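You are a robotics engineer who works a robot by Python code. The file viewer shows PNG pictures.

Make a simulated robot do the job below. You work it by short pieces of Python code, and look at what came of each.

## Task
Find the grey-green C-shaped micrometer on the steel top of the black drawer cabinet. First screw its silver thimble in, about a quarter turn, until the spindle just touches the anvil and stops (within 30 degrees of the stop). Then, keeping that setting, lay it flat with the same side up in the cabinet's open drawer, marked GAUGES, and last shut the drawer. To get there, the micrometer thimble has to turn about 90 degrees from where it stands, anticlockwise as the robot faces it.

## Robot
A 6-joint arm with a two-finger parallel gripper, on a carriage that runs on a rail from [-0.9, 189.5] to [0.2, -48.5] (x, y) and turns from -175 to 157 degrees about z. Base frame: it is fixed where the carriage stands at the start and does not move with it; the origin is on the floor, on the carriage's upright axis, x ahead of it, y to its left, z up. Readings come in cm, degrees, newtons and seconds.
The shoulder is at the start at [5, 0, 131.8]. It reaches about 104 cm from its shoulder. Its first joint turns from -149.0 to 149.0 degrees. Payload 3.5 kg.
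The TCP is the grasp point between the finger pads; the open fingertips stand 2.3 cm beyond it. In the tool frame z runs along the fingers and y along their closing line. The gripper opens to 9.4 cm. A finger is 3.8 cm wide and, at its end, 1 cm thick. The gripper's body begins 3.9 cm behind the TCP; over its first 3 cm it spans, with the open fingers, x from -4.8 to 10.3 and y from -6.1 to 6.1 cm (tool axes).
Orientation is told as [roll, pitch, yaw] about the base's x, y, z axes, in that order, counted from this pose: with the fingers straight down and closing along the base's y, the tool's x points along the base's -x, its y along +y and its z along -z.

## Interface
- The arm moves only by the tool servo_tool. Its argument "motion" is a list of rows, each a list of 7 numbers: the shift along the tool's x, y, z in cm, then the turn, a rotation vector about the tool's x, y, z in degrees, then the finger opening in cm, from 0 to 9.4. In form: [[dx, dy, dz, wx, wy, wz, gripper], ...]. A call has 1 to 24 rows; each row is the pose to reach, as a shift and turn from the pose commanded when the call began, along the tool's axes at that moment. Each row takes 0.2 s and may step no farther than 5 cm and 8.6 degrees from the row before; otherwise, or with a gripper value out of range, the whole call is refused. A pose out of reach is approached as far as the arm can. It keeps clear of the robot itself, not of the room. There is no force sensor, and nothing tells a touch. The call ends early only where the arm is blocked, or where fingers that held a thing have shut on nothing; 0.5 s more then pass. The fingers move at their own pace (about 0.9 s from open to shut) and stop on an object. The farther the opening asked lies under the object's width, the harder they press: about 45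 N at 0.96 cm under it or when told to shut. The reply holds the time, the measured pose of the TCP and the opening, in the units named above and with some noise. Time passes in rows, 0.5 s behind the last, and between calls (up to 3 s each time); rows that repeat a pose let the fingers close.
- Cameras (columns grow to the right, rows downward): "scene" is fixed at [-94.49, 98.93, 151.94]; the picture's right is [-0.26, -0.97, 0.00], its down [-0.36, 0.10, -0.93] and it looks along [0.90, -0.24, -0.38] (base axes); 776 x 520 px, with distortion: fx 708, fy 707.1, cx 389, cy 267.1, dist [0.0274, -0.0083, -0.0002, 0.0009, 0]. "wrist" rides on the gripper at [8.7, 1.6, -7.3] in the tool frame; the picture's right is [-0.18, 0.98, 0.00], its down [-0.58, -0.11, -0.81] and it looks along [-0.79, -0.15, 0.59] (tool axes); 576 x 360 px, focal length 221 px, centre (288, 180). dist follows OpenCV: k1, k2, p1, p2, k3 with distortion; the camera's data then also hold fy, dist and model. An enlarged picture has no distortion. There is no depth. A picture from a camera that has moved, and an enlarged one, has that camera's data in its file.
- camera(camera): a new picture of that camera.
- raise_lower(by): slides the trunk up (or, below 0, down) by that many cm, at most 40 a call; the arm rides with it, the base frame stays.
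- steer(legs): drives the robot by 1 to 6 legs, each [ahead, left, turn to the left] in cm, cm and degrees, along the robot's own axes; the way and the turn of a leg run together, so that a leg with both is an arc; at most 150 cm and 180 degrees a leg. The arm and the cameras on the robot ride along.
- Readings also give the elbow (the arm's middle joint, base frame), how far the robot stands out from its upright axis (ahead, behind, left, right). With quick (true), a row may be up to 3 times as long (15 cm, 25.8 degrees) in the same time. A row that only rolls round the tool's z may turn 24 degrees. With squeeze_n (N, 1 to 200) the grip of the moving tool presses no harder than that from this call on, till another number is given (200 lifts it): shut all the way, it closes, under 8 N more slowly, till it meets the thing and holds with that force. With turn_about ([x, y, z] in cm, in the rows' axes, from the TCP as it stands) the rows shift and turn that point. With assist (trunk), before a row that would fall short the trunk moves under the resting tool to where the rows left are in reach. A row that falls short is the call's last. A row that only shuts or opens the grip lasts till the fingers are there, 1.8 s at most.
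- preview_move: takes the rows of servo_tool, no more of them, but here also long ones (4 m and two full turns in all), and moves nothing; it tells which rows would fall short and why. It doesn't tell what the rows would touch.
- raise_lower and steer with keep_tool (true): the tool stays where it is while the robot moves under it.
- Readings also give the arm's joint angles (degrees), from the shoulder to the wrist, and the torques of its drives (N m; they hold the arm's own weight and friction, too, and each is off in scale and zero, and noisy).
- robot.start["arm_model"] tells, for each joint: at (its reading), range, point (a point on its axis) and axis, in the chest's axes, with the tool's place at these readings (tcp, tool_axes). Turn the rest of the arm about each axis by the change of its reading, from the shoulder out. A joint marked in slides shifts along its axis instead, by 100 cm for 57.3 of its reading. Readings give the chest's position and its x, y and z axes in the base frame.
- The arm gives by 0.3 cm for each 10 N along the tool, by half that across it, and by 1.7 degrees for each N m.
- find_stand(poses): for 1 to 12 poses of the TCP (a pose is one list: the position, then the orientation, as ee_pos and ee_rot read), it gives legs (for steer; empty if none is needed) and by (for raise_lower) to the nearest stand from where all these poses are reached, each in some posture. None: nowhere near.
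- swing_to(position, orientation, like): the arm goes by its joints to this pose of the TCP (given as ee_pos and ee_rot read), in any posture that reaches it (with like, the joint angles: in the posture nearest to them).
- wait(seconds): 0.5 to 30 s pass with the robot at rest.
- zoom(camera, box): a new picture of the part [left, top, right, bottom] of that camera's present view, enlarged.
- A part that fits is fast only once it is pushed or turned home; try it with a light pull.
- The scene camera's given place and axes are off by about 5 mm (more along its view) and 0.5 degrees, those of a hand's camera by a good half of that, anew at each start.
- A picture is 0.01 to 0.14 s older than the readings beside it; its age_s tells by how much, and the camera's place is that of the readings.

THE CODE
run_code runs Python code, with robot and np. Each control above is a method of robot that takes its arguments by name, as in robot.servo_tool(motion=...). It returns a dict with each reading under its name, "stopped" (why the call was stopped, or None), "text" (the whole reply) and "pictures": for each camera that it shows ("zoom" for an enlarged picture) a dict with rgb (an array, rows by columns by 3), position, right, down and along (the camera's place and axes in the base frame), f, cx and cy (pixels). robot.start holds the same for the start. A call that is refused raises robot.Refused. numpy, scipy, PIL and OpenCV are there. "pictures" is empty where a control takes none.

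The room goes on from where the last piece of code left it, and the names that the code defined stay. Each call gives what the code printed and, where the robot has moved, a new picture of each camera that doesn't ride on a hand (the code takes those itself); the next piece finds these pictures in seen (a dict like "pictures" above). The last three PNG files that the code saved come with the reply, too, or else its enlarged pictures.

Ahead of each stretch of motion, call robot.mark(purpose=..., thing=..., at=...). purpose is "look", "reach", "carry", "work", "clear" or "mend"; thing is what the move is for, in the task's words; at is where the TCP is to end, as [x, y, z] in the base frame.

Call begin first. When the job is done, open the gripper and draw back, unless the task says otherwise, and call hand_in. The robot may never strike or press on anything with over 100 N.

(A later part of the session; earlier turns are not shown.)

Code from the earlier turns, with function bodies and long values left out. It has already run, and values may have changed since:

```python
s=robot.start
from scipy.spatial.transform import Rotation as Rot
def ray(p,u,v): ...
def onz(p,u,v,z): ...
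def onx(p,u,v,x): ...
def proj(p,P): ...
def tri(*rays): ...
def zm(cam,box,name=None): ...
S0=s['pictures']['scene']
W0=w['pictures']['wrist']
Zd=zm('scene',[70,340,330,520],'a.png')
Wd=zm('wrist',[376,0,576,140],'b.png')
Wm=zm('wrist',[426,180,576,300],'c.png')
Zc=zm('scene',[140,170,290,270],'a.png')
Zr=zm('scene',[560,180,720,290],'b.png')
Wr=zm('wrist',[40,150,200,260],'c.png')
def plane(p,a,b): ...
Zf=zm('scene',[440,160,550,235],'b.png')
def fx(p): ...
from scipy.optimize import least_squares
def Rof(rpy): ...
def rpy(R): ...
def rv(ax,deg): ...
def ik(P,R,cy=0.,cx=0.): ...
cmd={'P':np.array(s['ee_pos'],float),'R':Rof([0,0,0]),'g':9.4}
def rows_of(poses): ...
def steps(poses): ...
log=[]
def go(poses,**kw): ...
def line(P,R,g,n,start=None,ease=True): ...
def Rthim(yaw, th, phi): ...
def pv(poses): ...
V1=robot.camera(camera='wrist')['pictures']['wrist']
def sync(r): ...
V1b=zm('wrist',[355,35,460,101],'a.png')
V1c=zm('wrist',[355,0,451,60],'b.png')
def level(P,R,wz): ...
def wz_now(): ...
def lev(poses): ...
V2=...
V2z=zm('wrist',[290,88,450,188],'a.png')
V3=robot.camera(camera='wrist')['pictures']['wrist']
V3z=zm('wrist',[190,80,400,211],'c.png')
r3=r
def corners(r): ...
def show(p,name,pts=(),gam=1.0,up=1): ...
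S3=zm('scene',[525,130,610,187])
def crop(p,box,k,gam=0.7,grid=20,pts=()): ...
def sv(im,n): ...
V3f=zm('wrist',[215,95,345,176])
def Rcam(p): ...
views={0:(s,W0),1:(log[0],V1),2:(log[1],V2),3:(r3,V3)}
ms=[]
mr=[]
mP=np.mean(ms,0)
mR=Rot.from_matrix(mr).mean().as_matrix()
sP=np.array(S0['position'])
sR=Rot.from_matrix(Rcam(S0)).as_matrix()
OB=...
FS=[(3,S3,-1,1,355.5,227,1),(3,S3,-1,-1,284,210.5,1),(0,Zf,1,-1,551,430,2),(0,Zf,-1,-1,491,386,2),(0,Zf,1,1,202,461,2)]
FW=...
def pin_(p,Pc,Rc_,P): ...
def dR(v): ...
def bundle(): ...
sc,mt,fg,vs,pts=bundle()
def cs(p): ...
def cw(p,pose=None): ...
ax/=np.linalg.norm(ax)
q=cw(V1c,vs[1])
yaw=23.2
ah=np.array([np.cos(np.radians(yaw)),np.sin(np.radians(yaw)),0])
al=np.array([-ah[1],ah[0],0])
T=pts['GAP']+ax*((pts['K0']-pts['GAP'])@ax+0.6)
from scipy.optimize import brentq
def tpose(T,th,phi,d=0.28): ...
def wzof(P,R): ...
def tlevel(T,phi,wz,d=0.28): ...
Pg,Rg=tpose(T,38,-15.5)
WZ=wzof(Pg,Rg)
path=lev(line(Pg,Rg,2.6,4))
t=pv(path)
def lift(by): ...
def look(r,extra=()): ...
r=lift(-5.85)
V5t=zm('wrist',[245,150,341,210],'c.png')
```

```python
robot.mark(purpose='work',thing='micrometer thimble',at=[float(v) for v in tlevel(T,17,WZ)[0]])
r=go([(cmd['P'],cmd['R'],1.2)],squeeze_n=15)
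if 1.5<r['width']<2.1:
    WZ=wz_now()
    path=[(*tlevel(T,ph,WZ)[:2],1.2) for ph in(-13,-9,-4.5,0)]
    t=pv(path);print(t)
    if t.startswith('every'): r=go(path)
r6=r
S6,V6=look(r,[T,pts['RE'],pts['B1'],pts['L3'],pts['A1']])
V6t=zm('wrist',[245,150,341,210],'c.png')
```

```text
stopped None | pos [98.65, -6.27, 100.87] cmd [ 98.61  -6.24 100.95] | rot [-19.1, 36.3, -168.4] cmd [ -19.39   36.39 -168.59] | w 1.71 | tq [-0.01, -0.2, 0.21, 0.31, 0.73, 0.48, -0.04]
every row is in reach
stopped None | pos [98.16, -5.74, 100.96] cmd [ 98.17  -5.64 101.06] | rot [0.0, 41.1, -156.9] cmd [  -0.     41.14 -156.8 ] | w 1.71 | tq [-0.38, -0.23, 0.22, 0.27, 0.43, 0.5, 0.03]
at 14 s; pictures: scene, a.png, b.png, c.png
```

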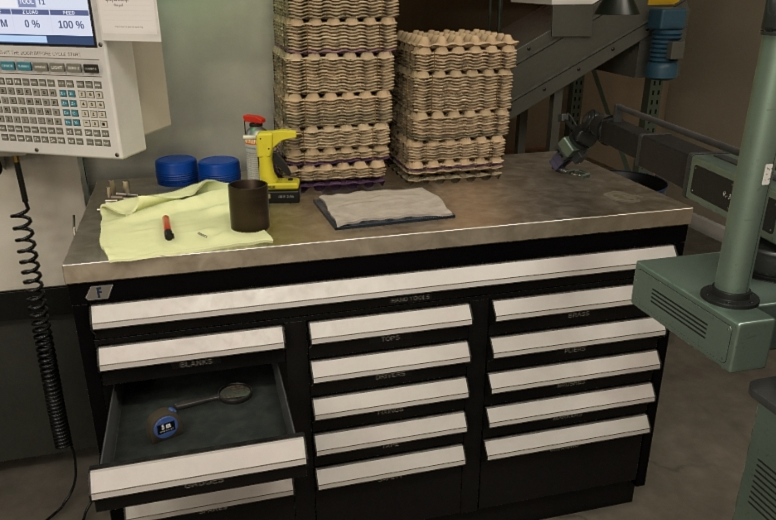

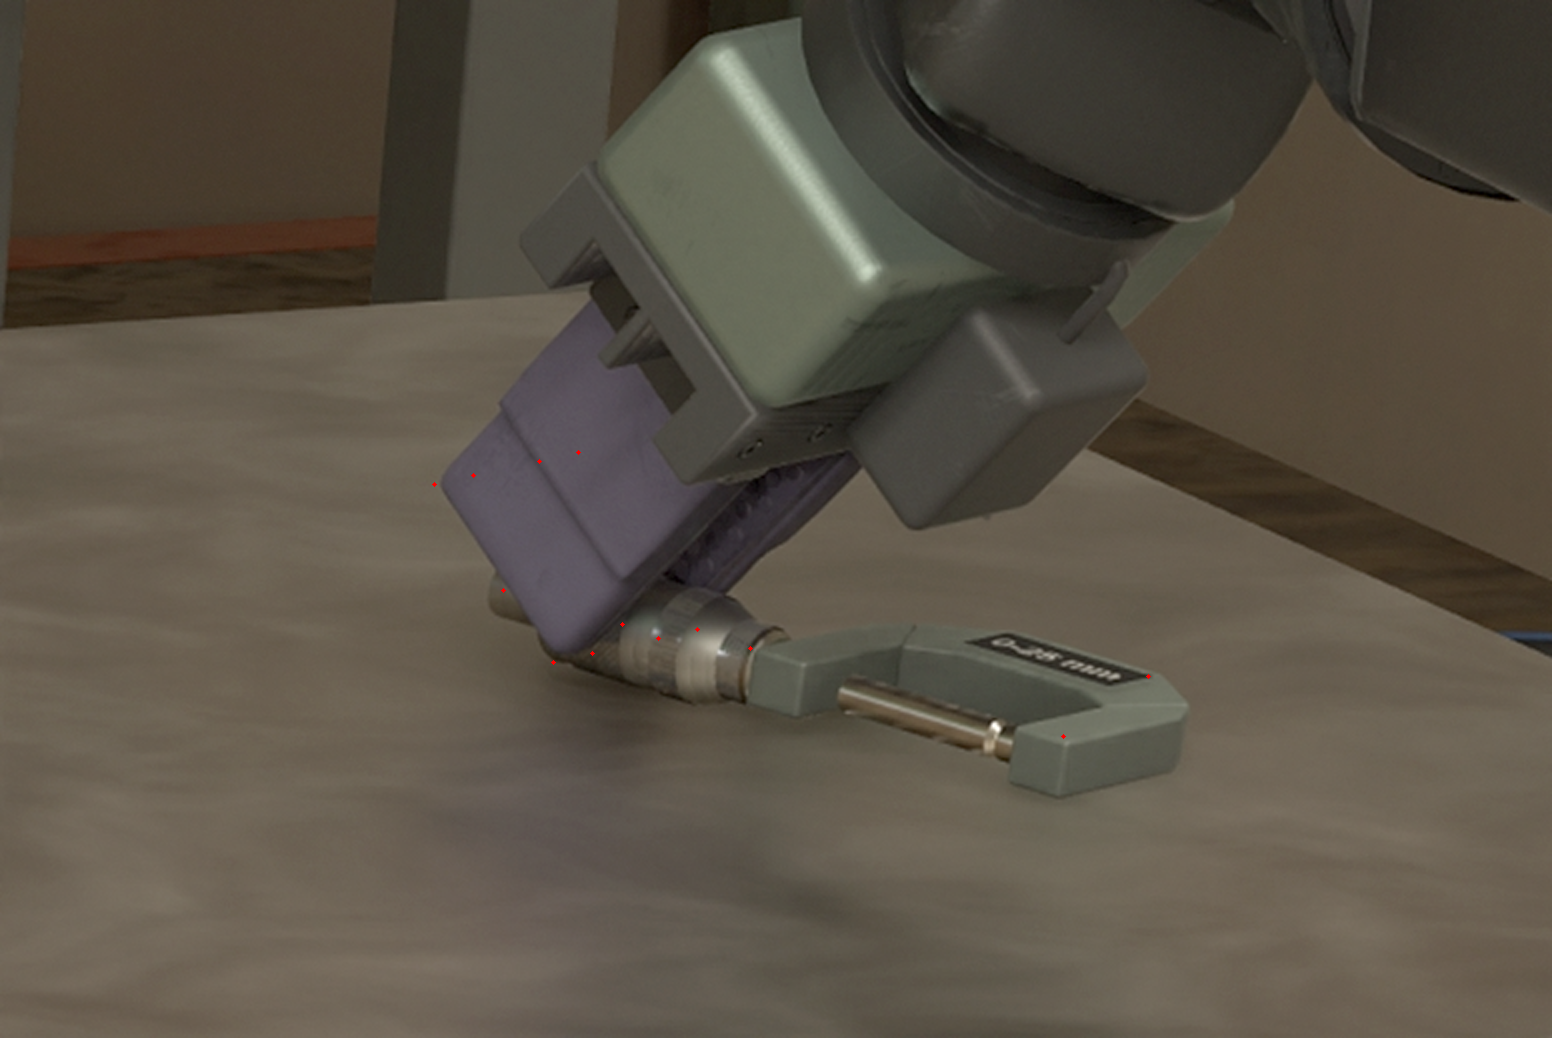

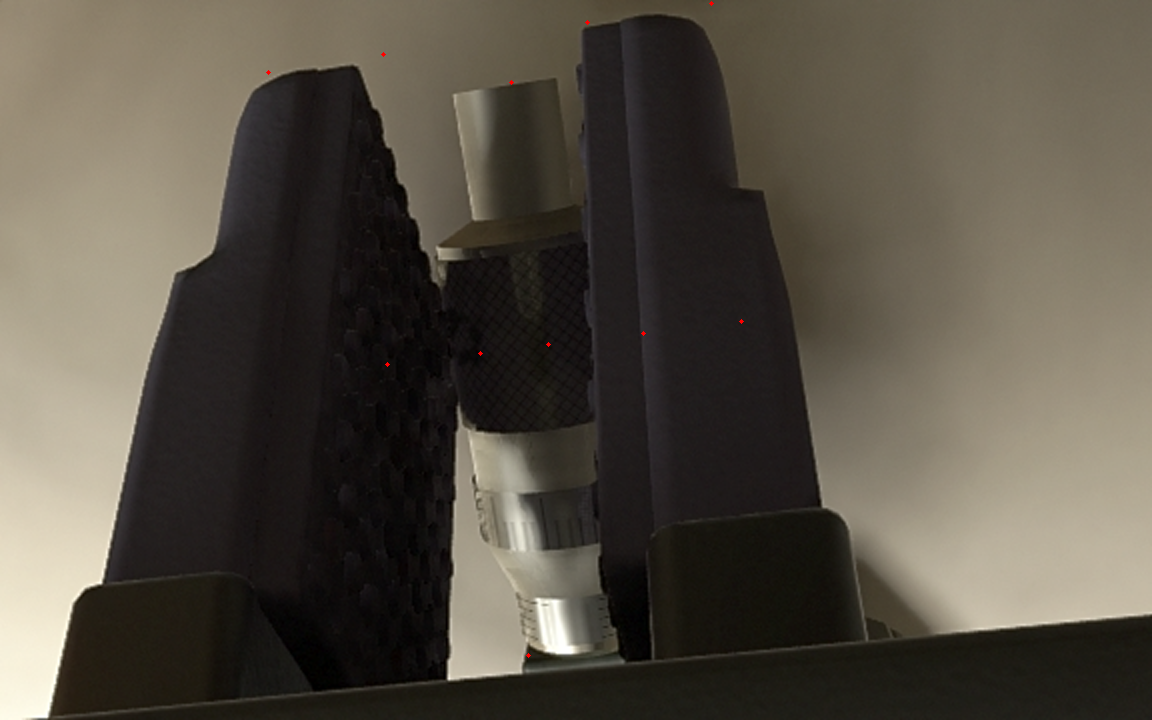

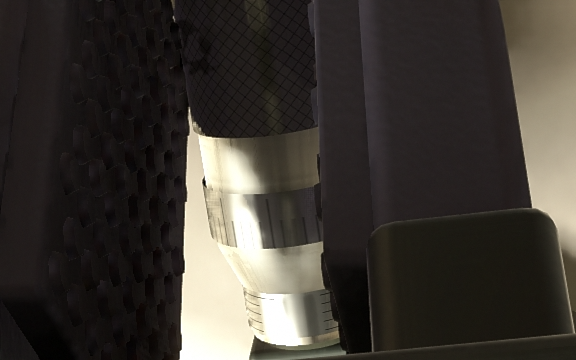

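```python
path=[(*tlevel(T,ph,WZ)[:2],1.2) for ph in(4,9,13.5,16.5)]
t=pv(path);print(t)
if t.startswith('every'): r=go(path)
r7=r
S7,V7=look(r,[T,pts['RE'],pts['B1'],pts['L3'],pts['A1']])
V7t=zm('wrist',[245,150,341,210],'c.png')
```

```text
every row is in reach
stopped None | pos [98.13, -4.94, 100.86] cmd [ 98.04  -4.86 100.95] | rot [19.9, 35.6, -144.8] cmd [  20.5    35.81 -144.46] | w 1.71 | tq [-0.25, -0.22, 0.33, 0.41, 0.05, 0.7, -0.03]
at 15 s; pictures: scene, a.png, b.png, c.png
```

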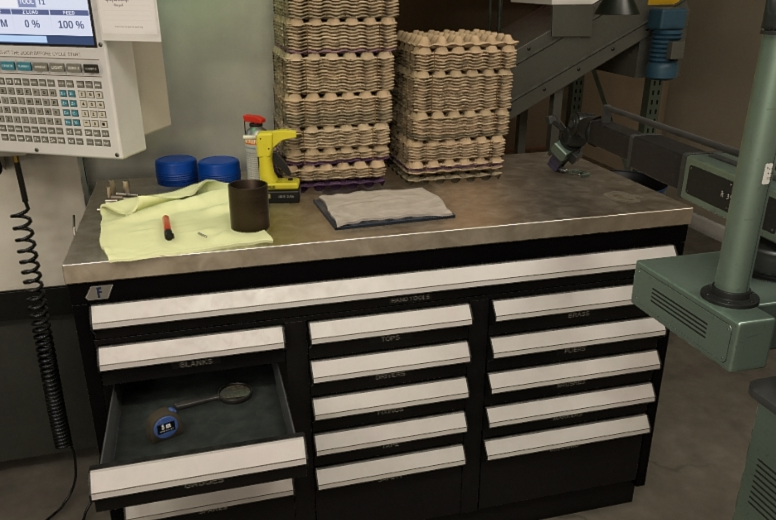

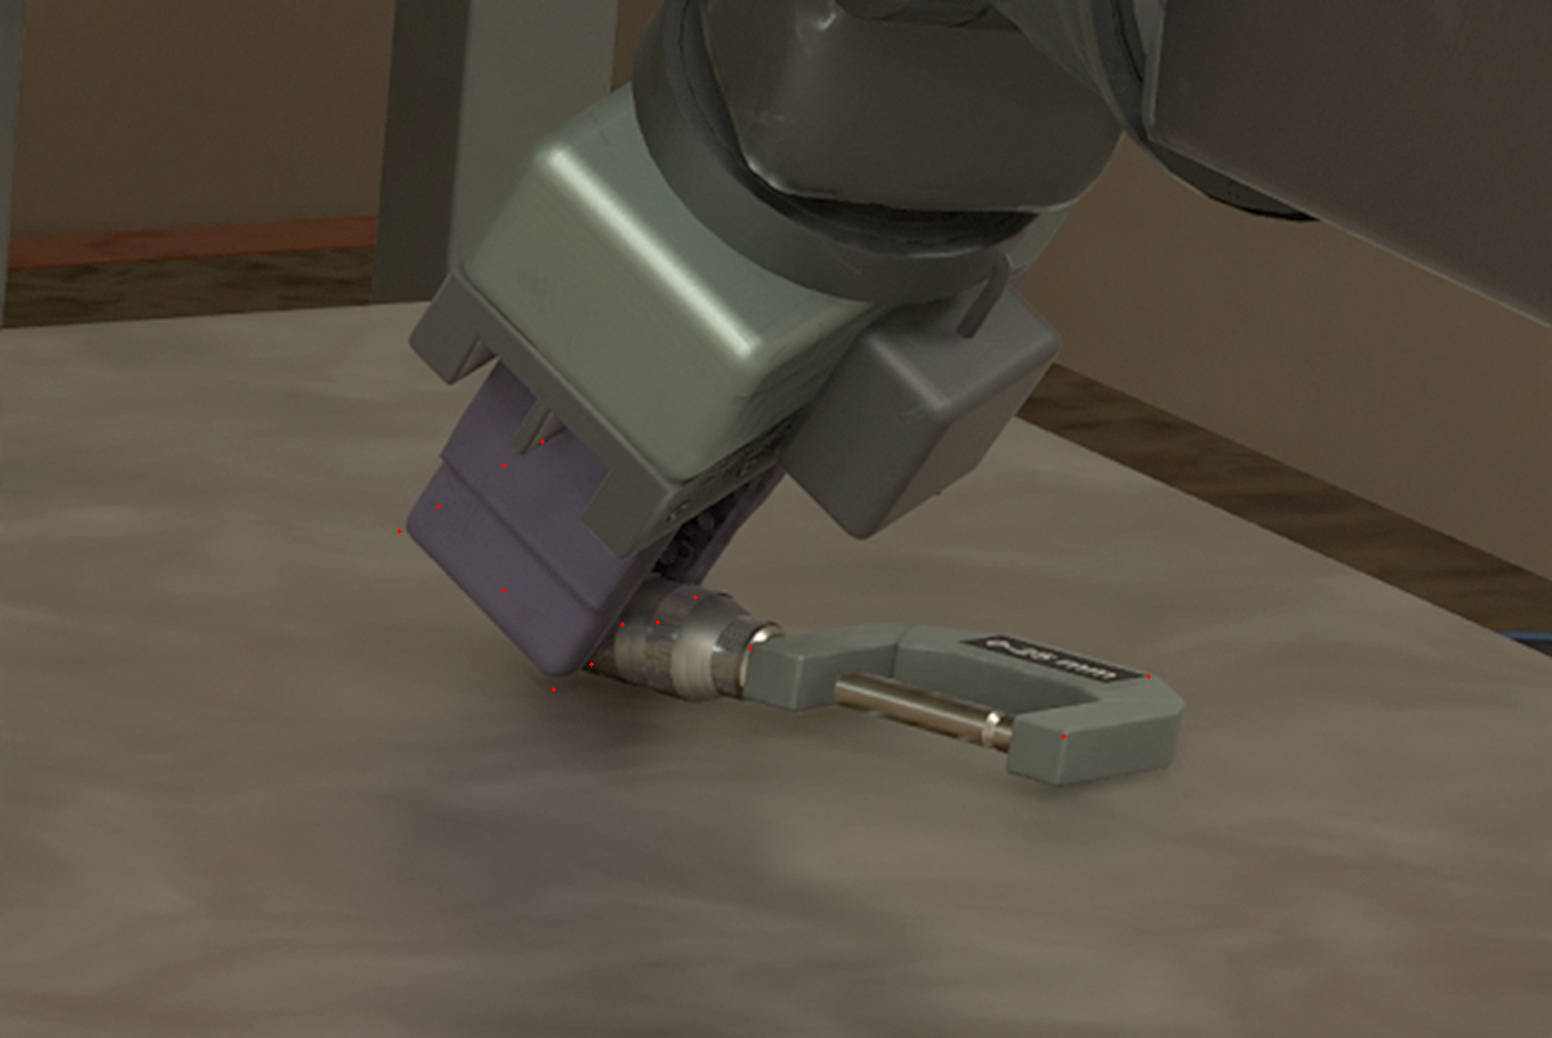

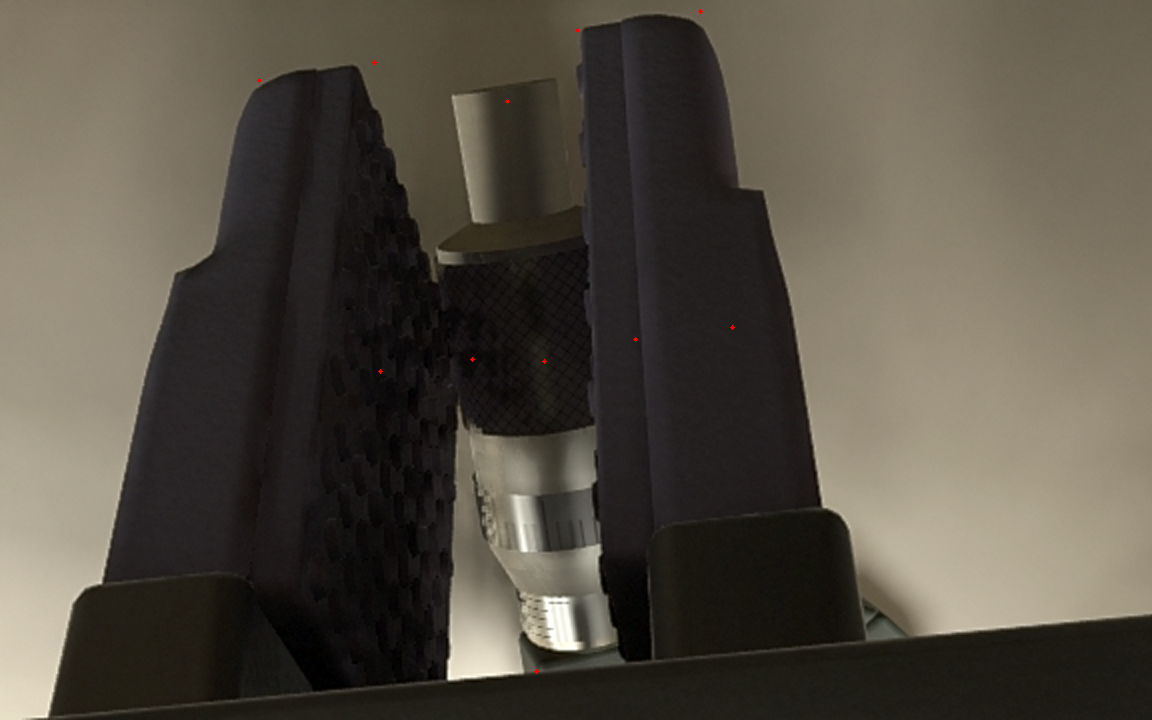

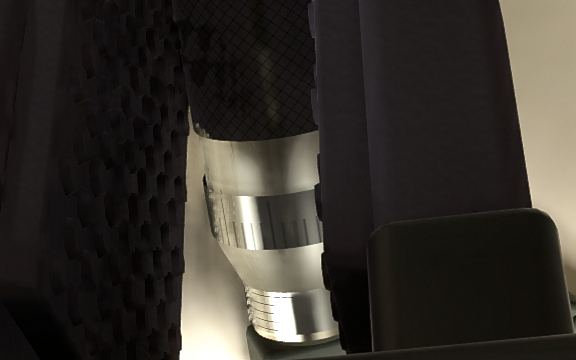

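```python
def back(to=-16):
    path=[(cmd['P'],cmd['R'],2.4)]+[(*tlevel(T,ph,WZ)[:2],2.4) for ph in(12,5,-2.5,-10,to)]
    t=pv(path);print(t,steps(path))
    assert t.startswith('every')
    return go(path)
r=back();r8=r
S8,V8=look(r,[T,pts['RE'],pts['B1'],pts['L3'],pts['A1']])
V8t=zm('wrist',[245,150,341,210],'c.png')
```

```text
every row is in reach (np.float64(0.3586380886857967), np.float64(7.588699483970972))
stopped None | pos [98.71, -6.21, 100.85] cmd [ 98.62  -6.25 100.95] | rot [-19.9, 36.0, -168.7] cmd [ -19.95   36.13 -168.88] | w 2.42 | tq [0.1, -0.22, 0.28, -0.05, 0.68, 0.32, -0.06]
at 18 s; pictures: scene, a.png, b.png, c.png
```

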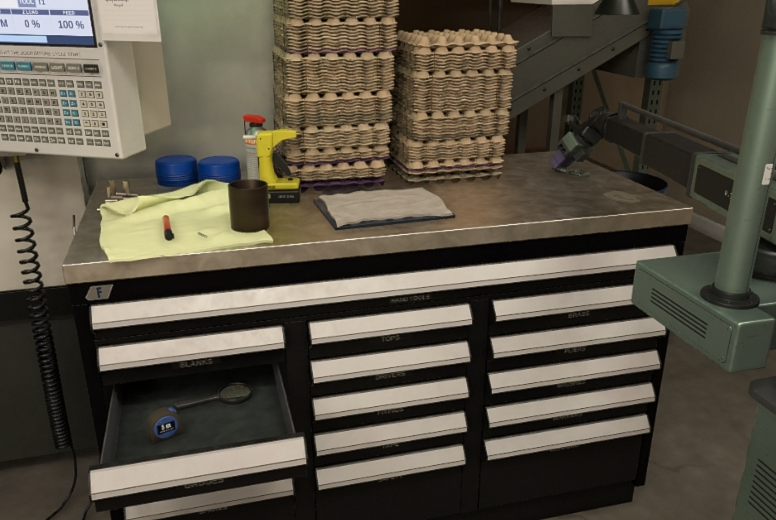

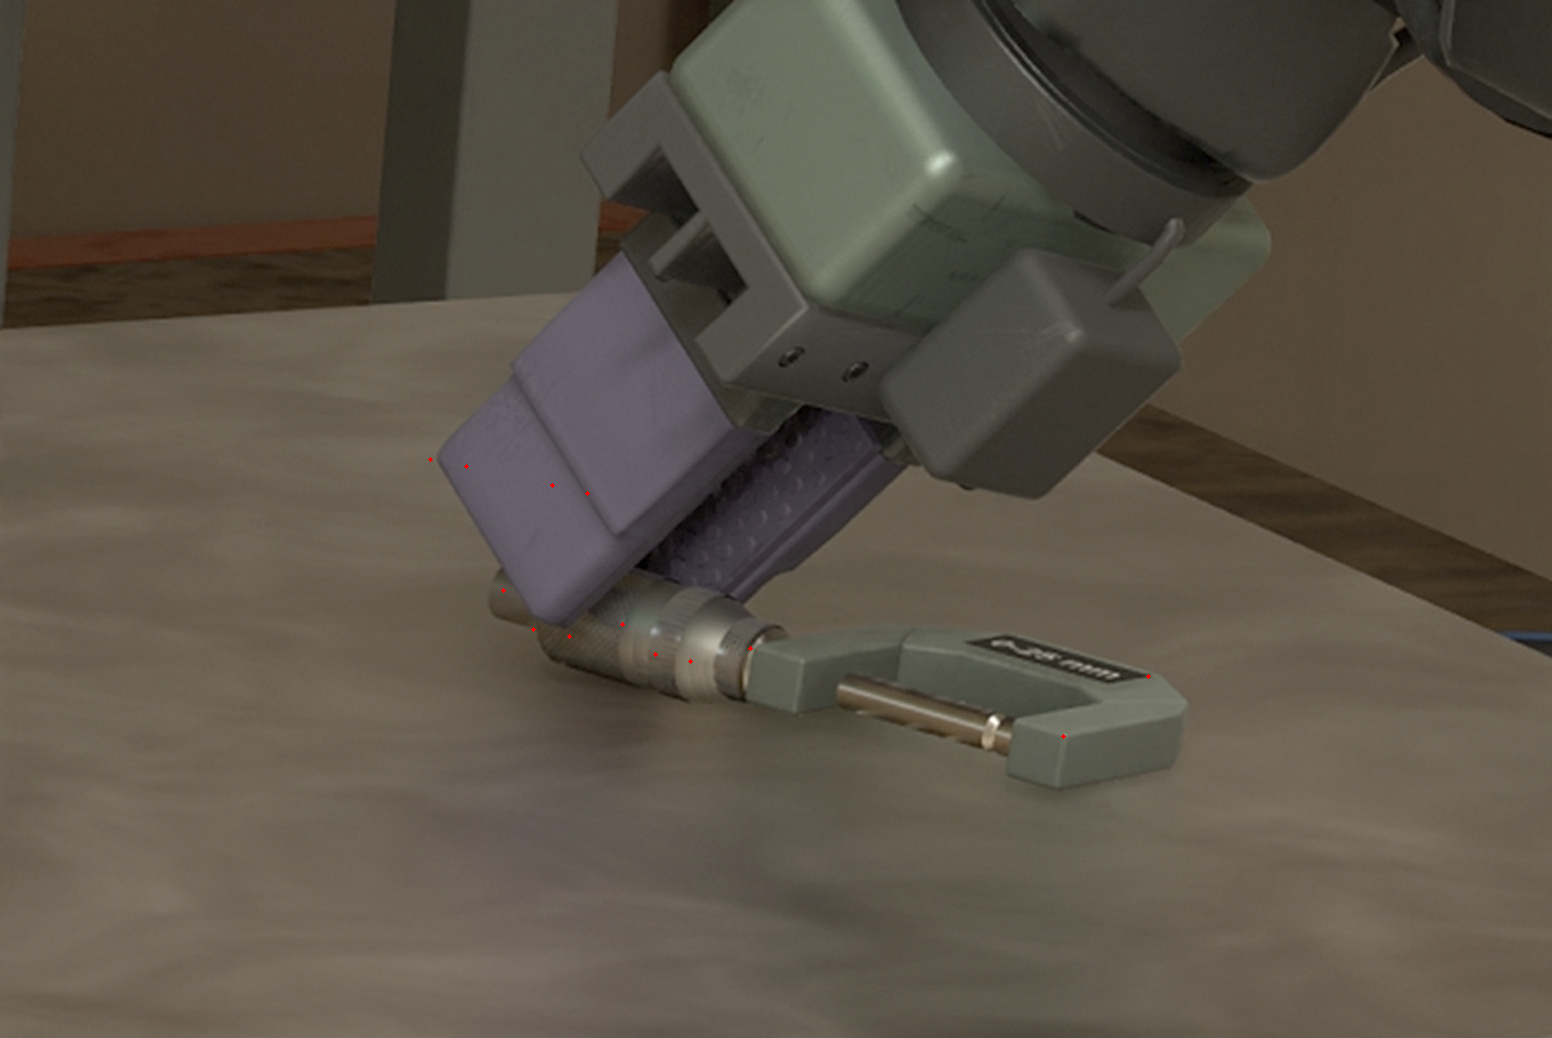

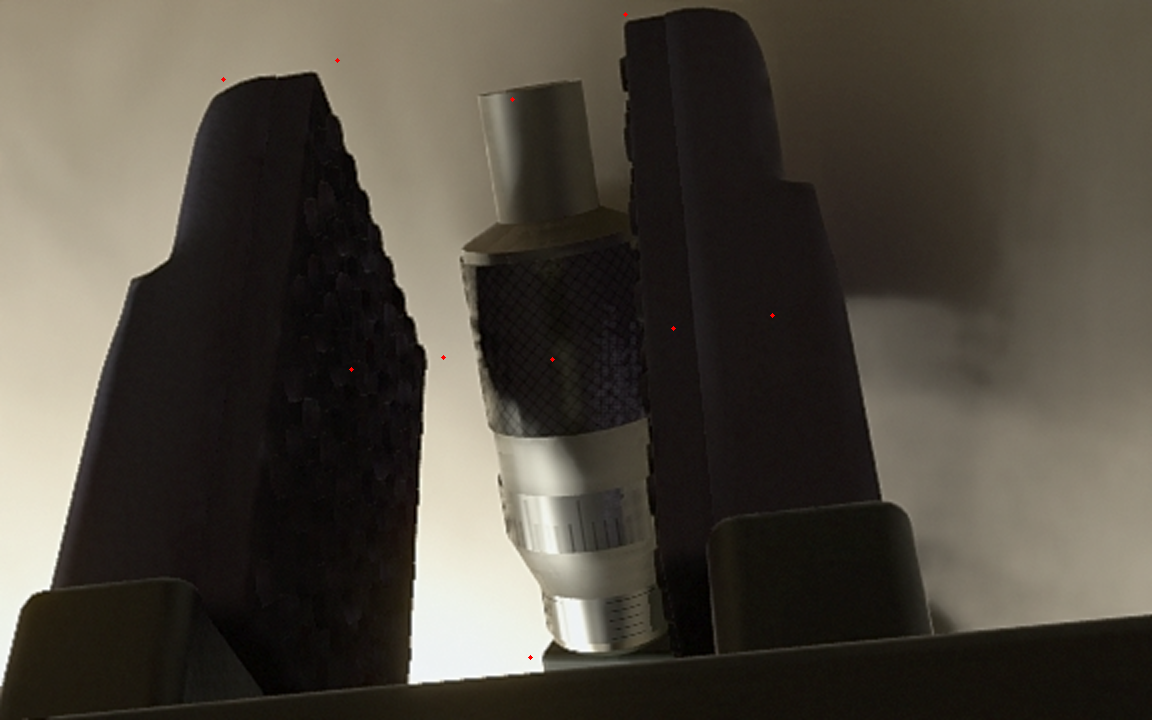

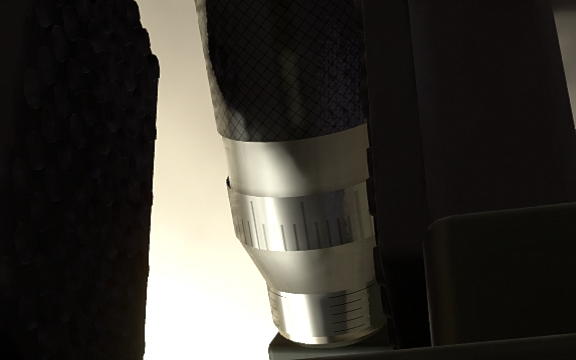

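```python
def stroke(phs):
    path=[(cmd['P'],cmd['R'],1.2)]+[(*tlevel(T,ph,WZ)[:2],1.2) for ph in phs]
    t=pv(path);print(t,steps(path))
    assert t.startswith('every')
    return go(path)
r=stroke((-13,-8,-2.5,3,8.5,13.5,17))
S9=zm('scene',[525,135,610,192]);V9t=zm('wrist',[245,150,341,210])
r=back();r10=r
S10,V10=look(r,[T,pts['RE'],pts['B1'],pts['L3'],pts['A1']])
V10t=zm('wrist',[245,150,341,210])
show(cs(S9),'b.png',[pts['L3'],pts['A1']],0.7,2)
sv(np.vstack([np.hstack([V5t['rgb'],V8t['rgb']]),np.hstack([V9t['rgb'],V10t['rgb']])]),'c.png')
```

```text
every row is in reach (np.float64(0.26246418256742254), np.float64(5.554361019913248))
stopped None | pos [97.88, -4.87, 100.99] cmd [ 98.04  -4.83 100.94] | rot [21.5, 35.7, -143.6] cmd [  21.04   35.48 -144.21] | w 1.7 | tq [0.09, -0.22, -0.77, -0.52, -0.02, 0.3, 0.05]
every row is in reach (np.float64(0.3586380886857967), np.float64(7.588699483970972))
stopped None | pos [98.69, -6.18, 100.92] cmd [ 98.62  -6.25 100.95] | rot [-19.7, 36.3, -169.0] cmd [ -19.95   36.13 -168.88] | w 2.42 | tq [-0.06, -0.22, -0.48, -0.06, 0.72, 0.28, -0.07]
at 22 s; pictures: scene, a.png, b.png, c.png
```

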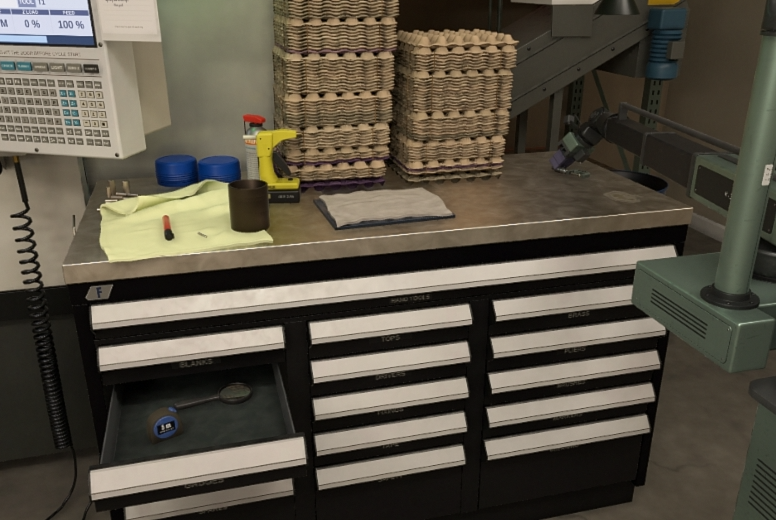

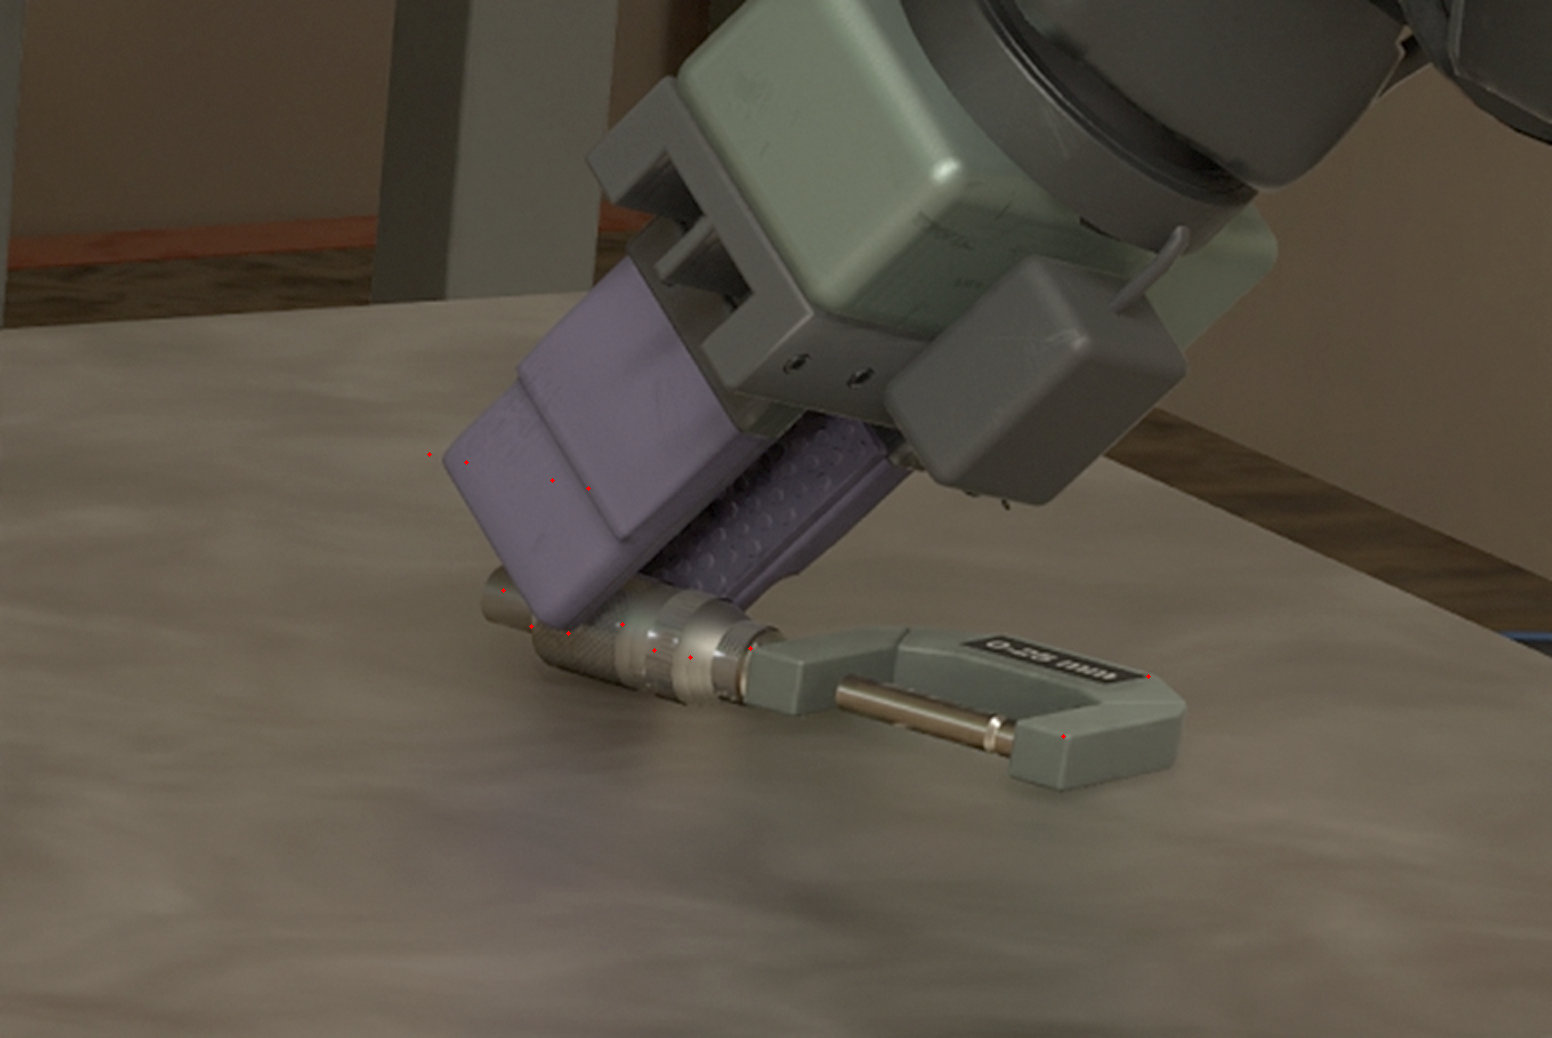

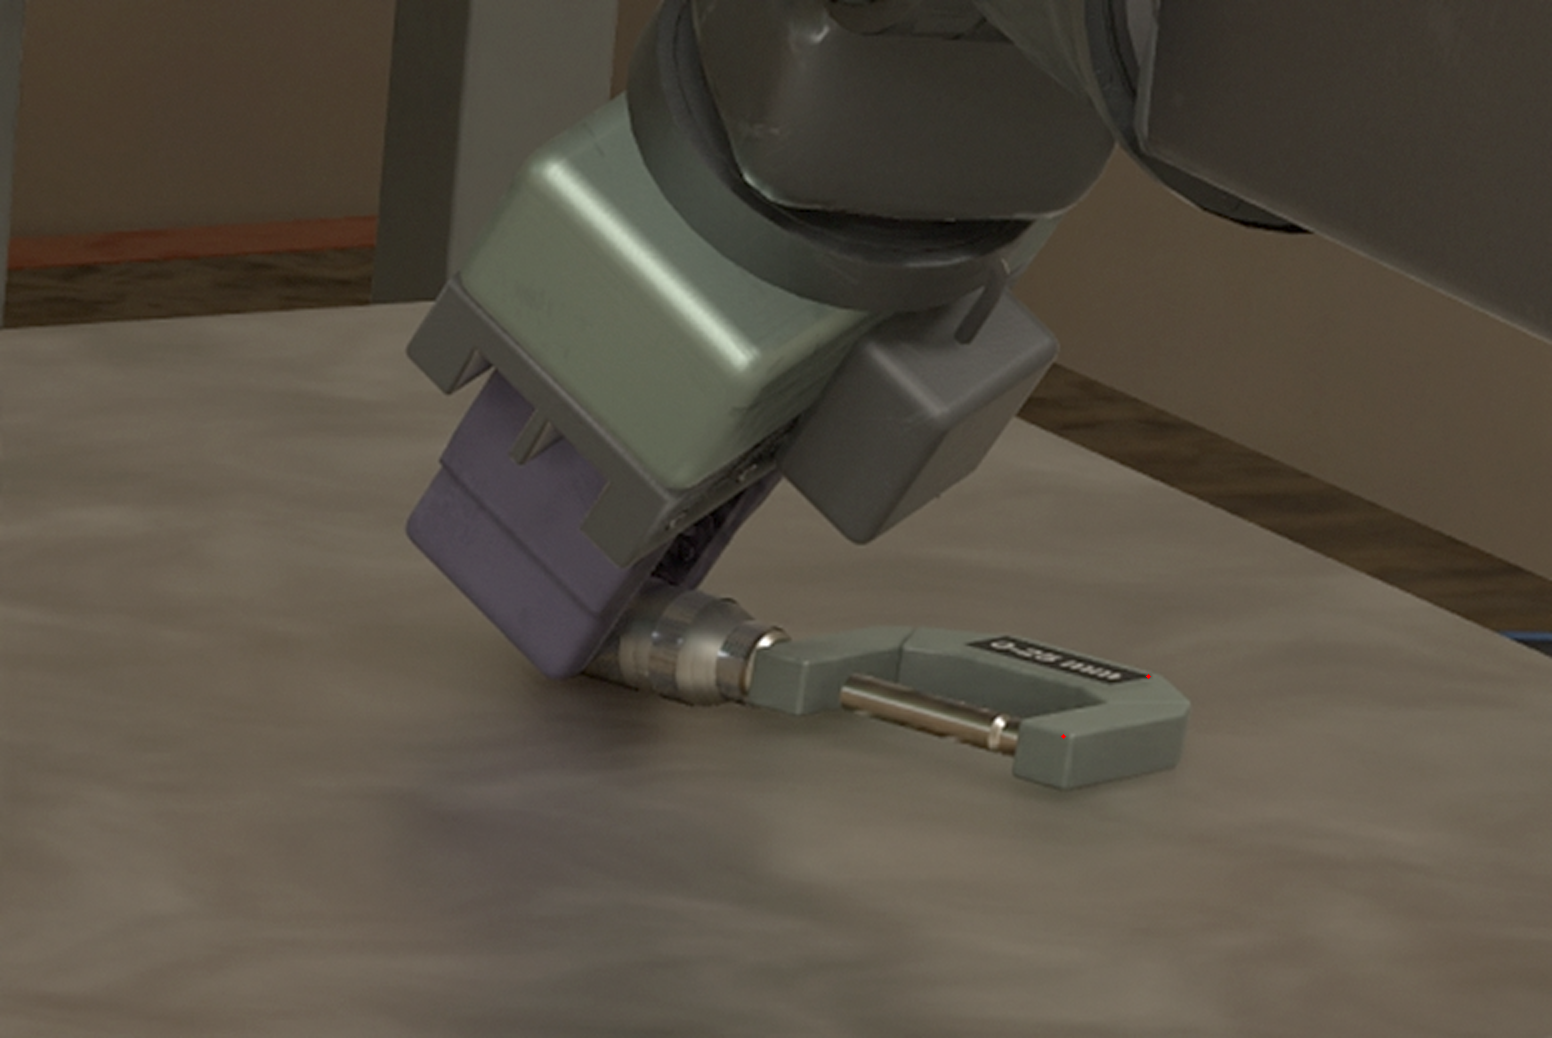

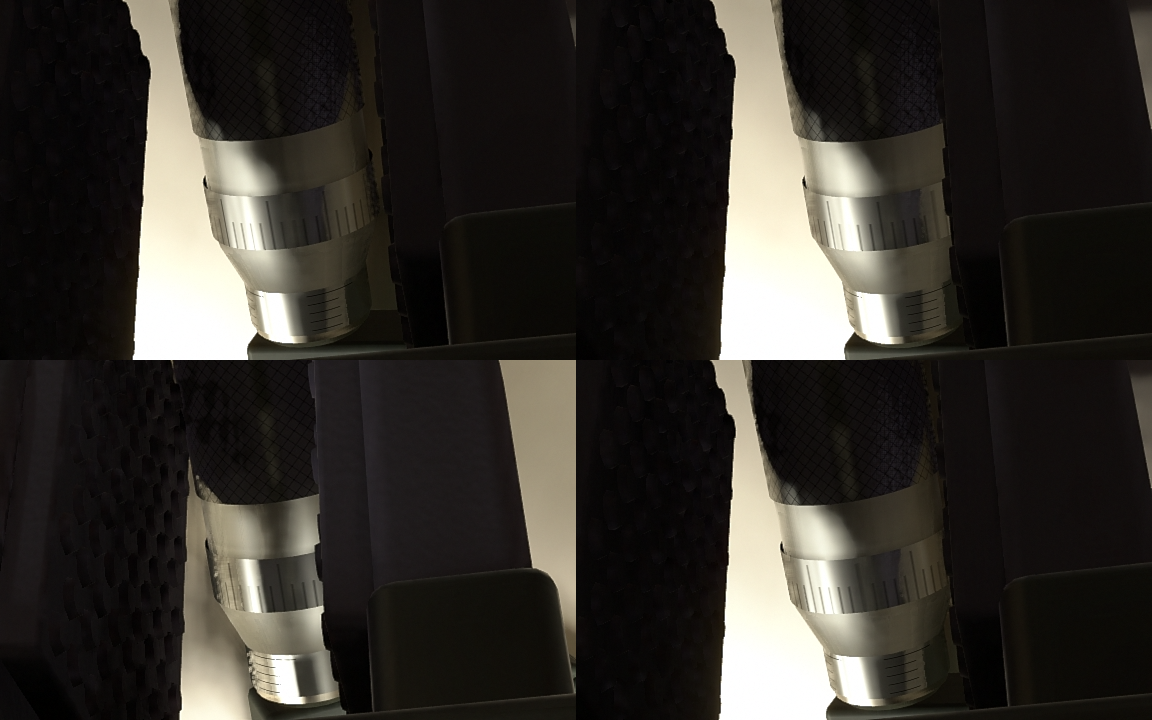

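```python
robot.mark(purpose='work',thing='micrometer thimble',at=[float(v) for v in tlevel(T,14.5,WZ)[0]])
r=stroke((-13,-8,-2.5,3,8,12,14.5));r11=r
S11,V11=look(r,[T,pts['RE'],pts['B1'],pts['L3'],pts['A1']])
V11t=zm('wrist',[245,150,341,210])
sv(np.vstack([np.hstack([V7t['rgb'],V9t['rgb']]),np.hstack([V10t['rgb'],V11t['rgb']])]),'c.png')
```

```text
every row is in reach (np.float64(0.26192557394190086), np.float64(5.545076435825507))
stopped None | pos [98.0, -5.0, 101.07] cmd [ 98.03  -4.96 100.97] | rot [18.4, 37.1, -145.4] cmd [  18.28   37.02 -145.55] | w 1.71 | tq [-0.06, -0.22, 0.66, 0.64, 0.14, 0.57, -0.01]
at 25 s; pictures: scene, a.png, b.png, c.png
```

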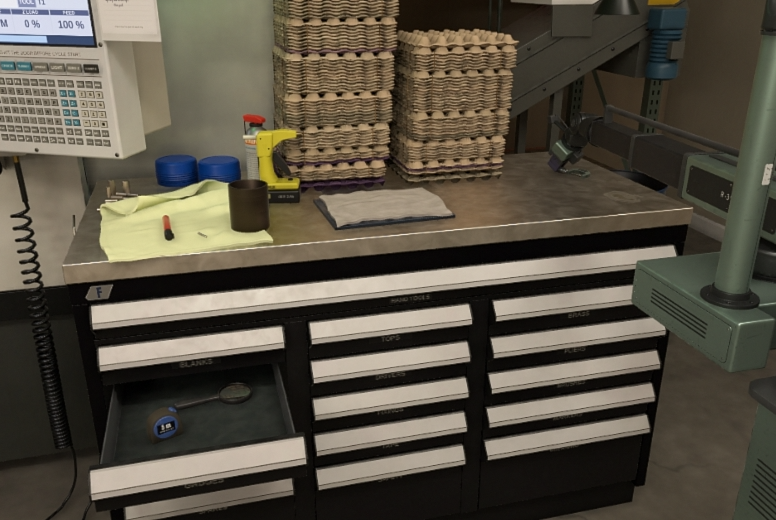

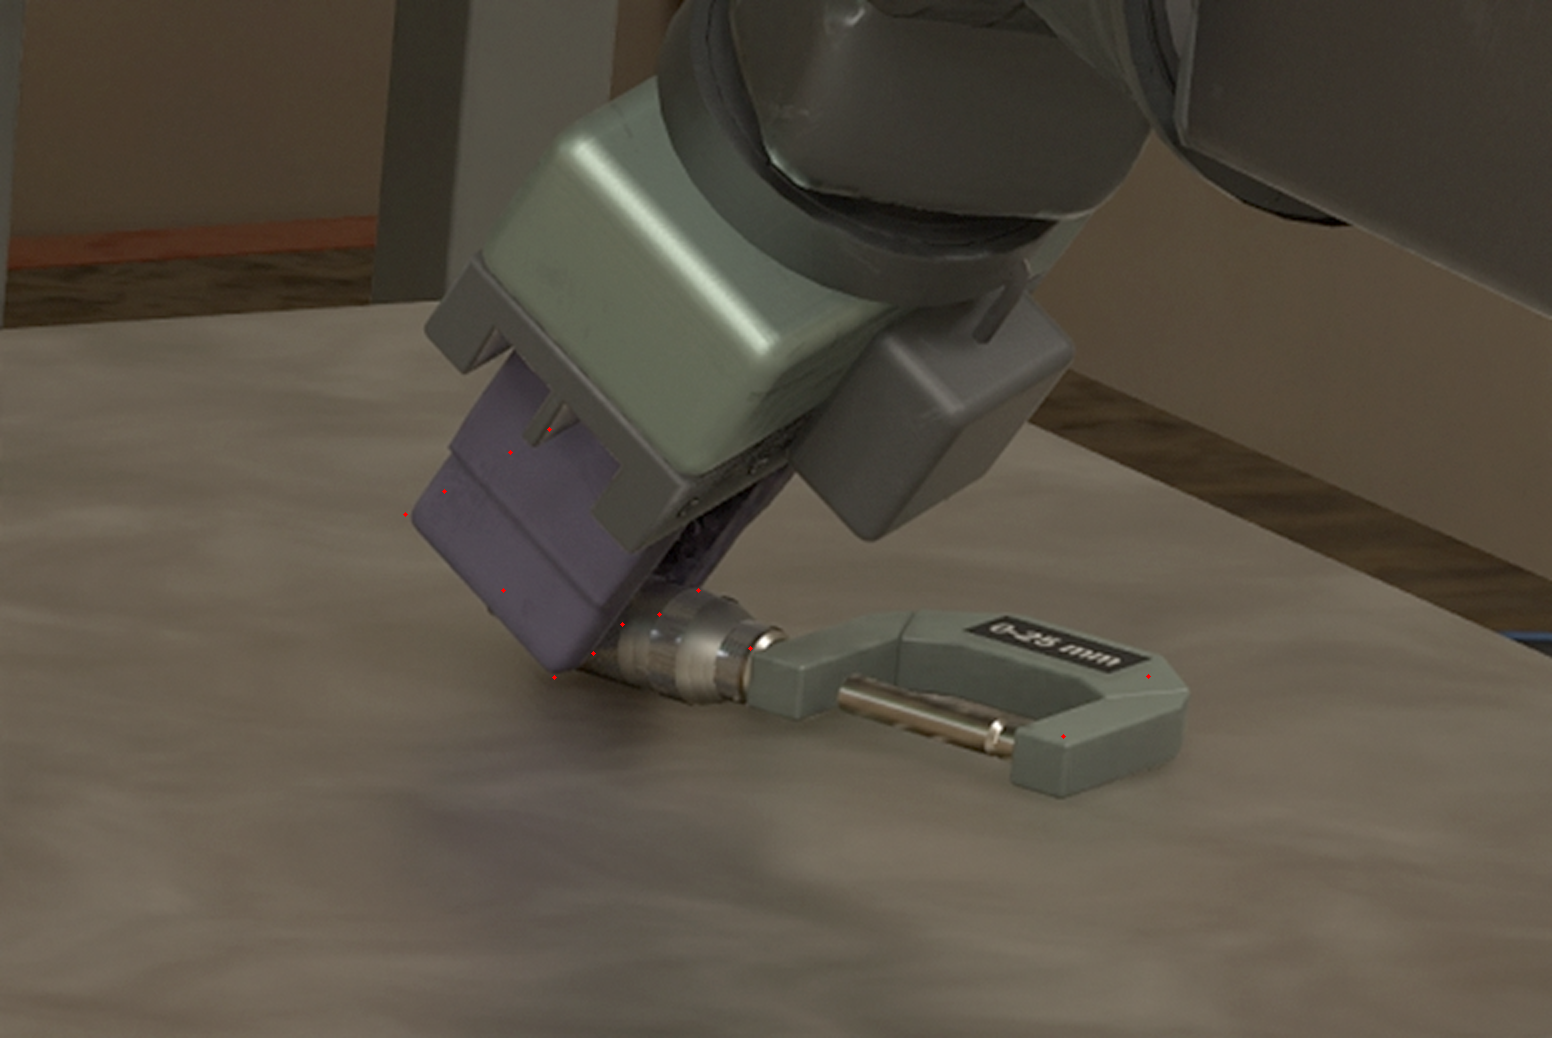

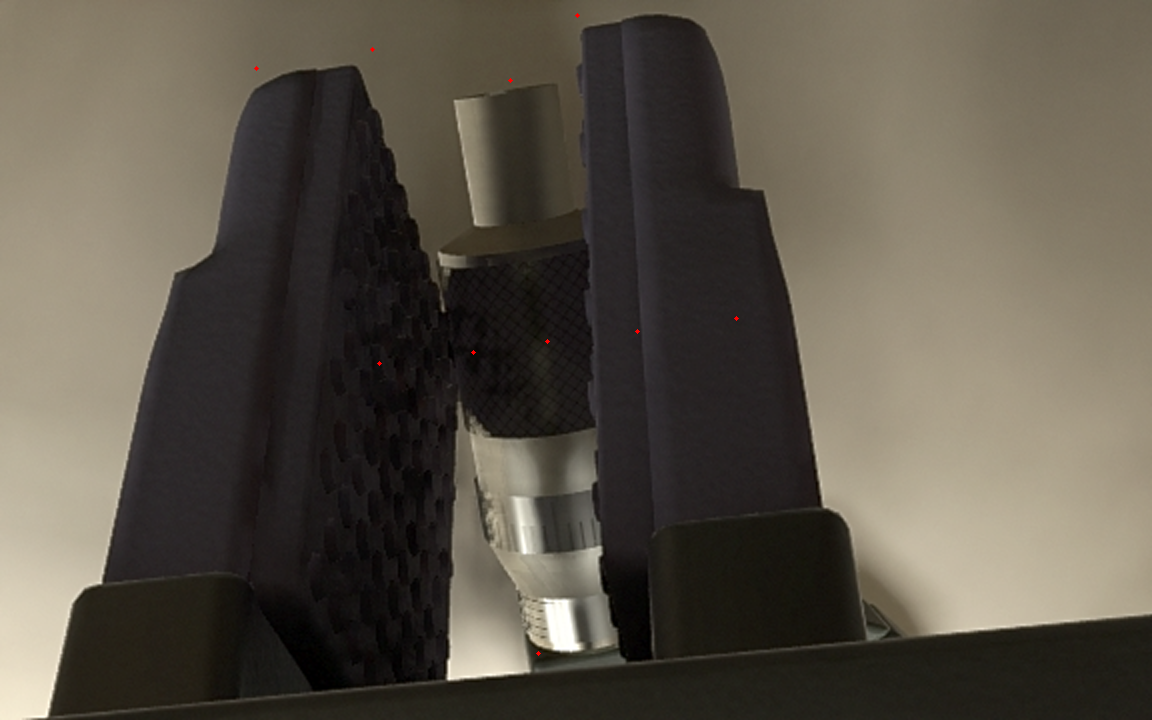

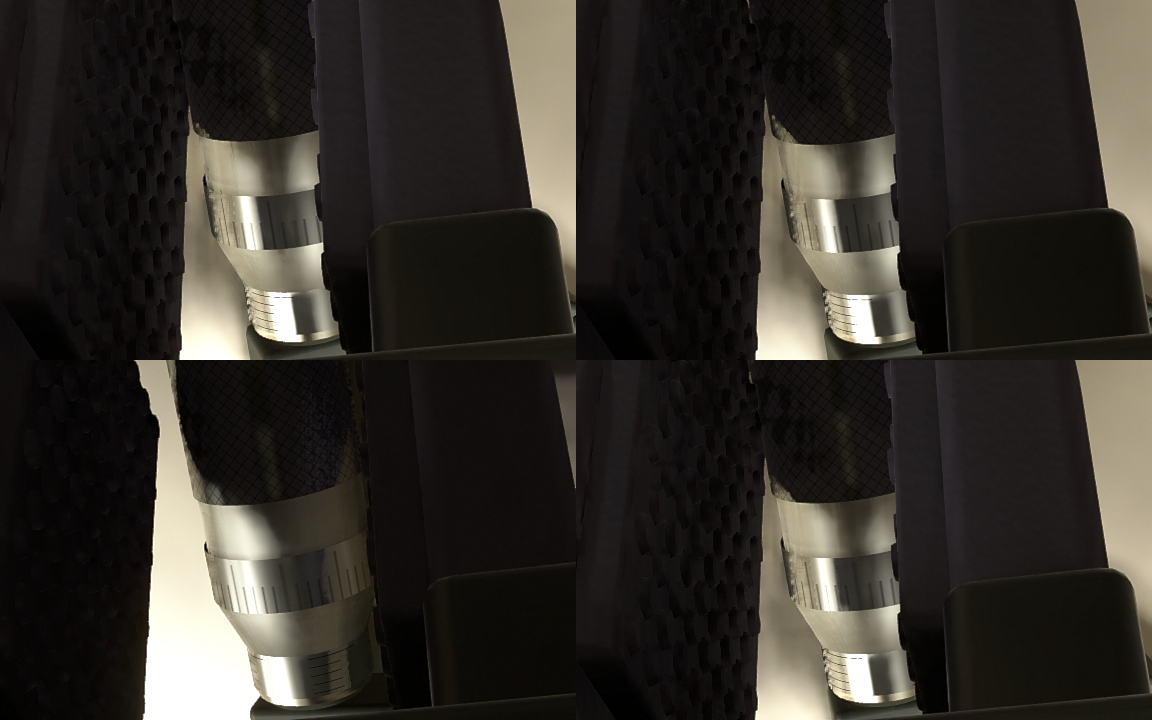

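```python
Pe,Re,_=tlevel(T,9,WZ)
robot.mark(purpose='clear',thing='micrometer thimble',at=[float(v) for v in Pe+[0,0,6]])
path=[(*tlevel(T,11.5,WZ)[:2],1.2),(Pe,Re,1.2),(Pe,Re,3.0)]
t=pv(path);print(t);assert t.startswith('every')
r=go(path)
V12t=zm('wrist',[245,150,341,210],'c.png');r12=r
r=lift(6.0);r13=r
S13=zm('scene',[525,135,610,192]);show(cs(S13),'a.png',[pts[k] for k in('RE','B1','L1','L3','A1')],0.7,2)
V13=zm('wrist',[195,90,395,215]);show(cw(V13),'b.png',[pts[k] for k in('RE','B1','L1','L3','A1')],0.7,2)
# outline of frame in its own axes
q=cw(V1b,vs[1]);O=pts['GAP']+ax*((pts['A1']-pts['GAP'])@ax)
for uv,zz in[((170,339),98.48),((290,336),98.42),((323,317),98.4),((380,255),98.42),((411,120),98.51),((381,50),98.57),((354,29),98.6),((218.5,26),98.68),((209,82),98.66),((316,85),98.6),((328,130),98.58)]:
    P=onz(q,*uv,zz)-O;print(uv,round(P@ah,2),round(-P@al,2))
q=cw(V1c,vs[1])
for uv in[(298,228),(304,198),(325,159),(333,118)]:
    P=onz(q,*uv,98.3)-O;print(uv,round(P@ah,2),round(-P@al,2))
print(O,(pts['RE']-O)@ah)
```

```text
every row is in reach
stopped None | pos [98.04, -5.36, 101.0] cmd [ 98.05  -5.23 101.02] | rot [11.8, 39.5, -149.2] cmd [  11.71   39.55 -149.28] | w 3.01 | tq [-0.32, -0.23, -0.29, 0.24, 0.18, 0.64, 0.0]
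stopped None | pos [97.96, -5.27, 106.96] cmd [ 98.05  -5.23 107.02] | rot [11.8, 39.5, -149.2] | w 3.01 | tq [0.0, -0.22, 0.08, 0.21, 0.3, 0.65, -0.03] chest [0.02, 0.0, 119.99]
(170, 339) -0.01 -0.47
(290, 336) 0.04 2.5
(323, 317) 0.46 3.23
(380, 255) 1.81 4.3
(411, 120) 4.58 4.28
(381, 50) 5.91 3.21
(354, 29) 6.29 2.48
(218.5, 26) 6.3 -0.6
(209, 82) 5.26 -0.6
(316, 85) 5.23 1.87
(328, 130) 4.36 2.35
(298, 228) 6.56 0.77
(304, 198) 7.06 0.78
(325, 159) 7.71 1.07
(333, 118) 8.38 1.08
[89.56 -9.33 98.09] 12.019765210359616
at 27 s; pictures: scene, c.png, a.png, b.png
```

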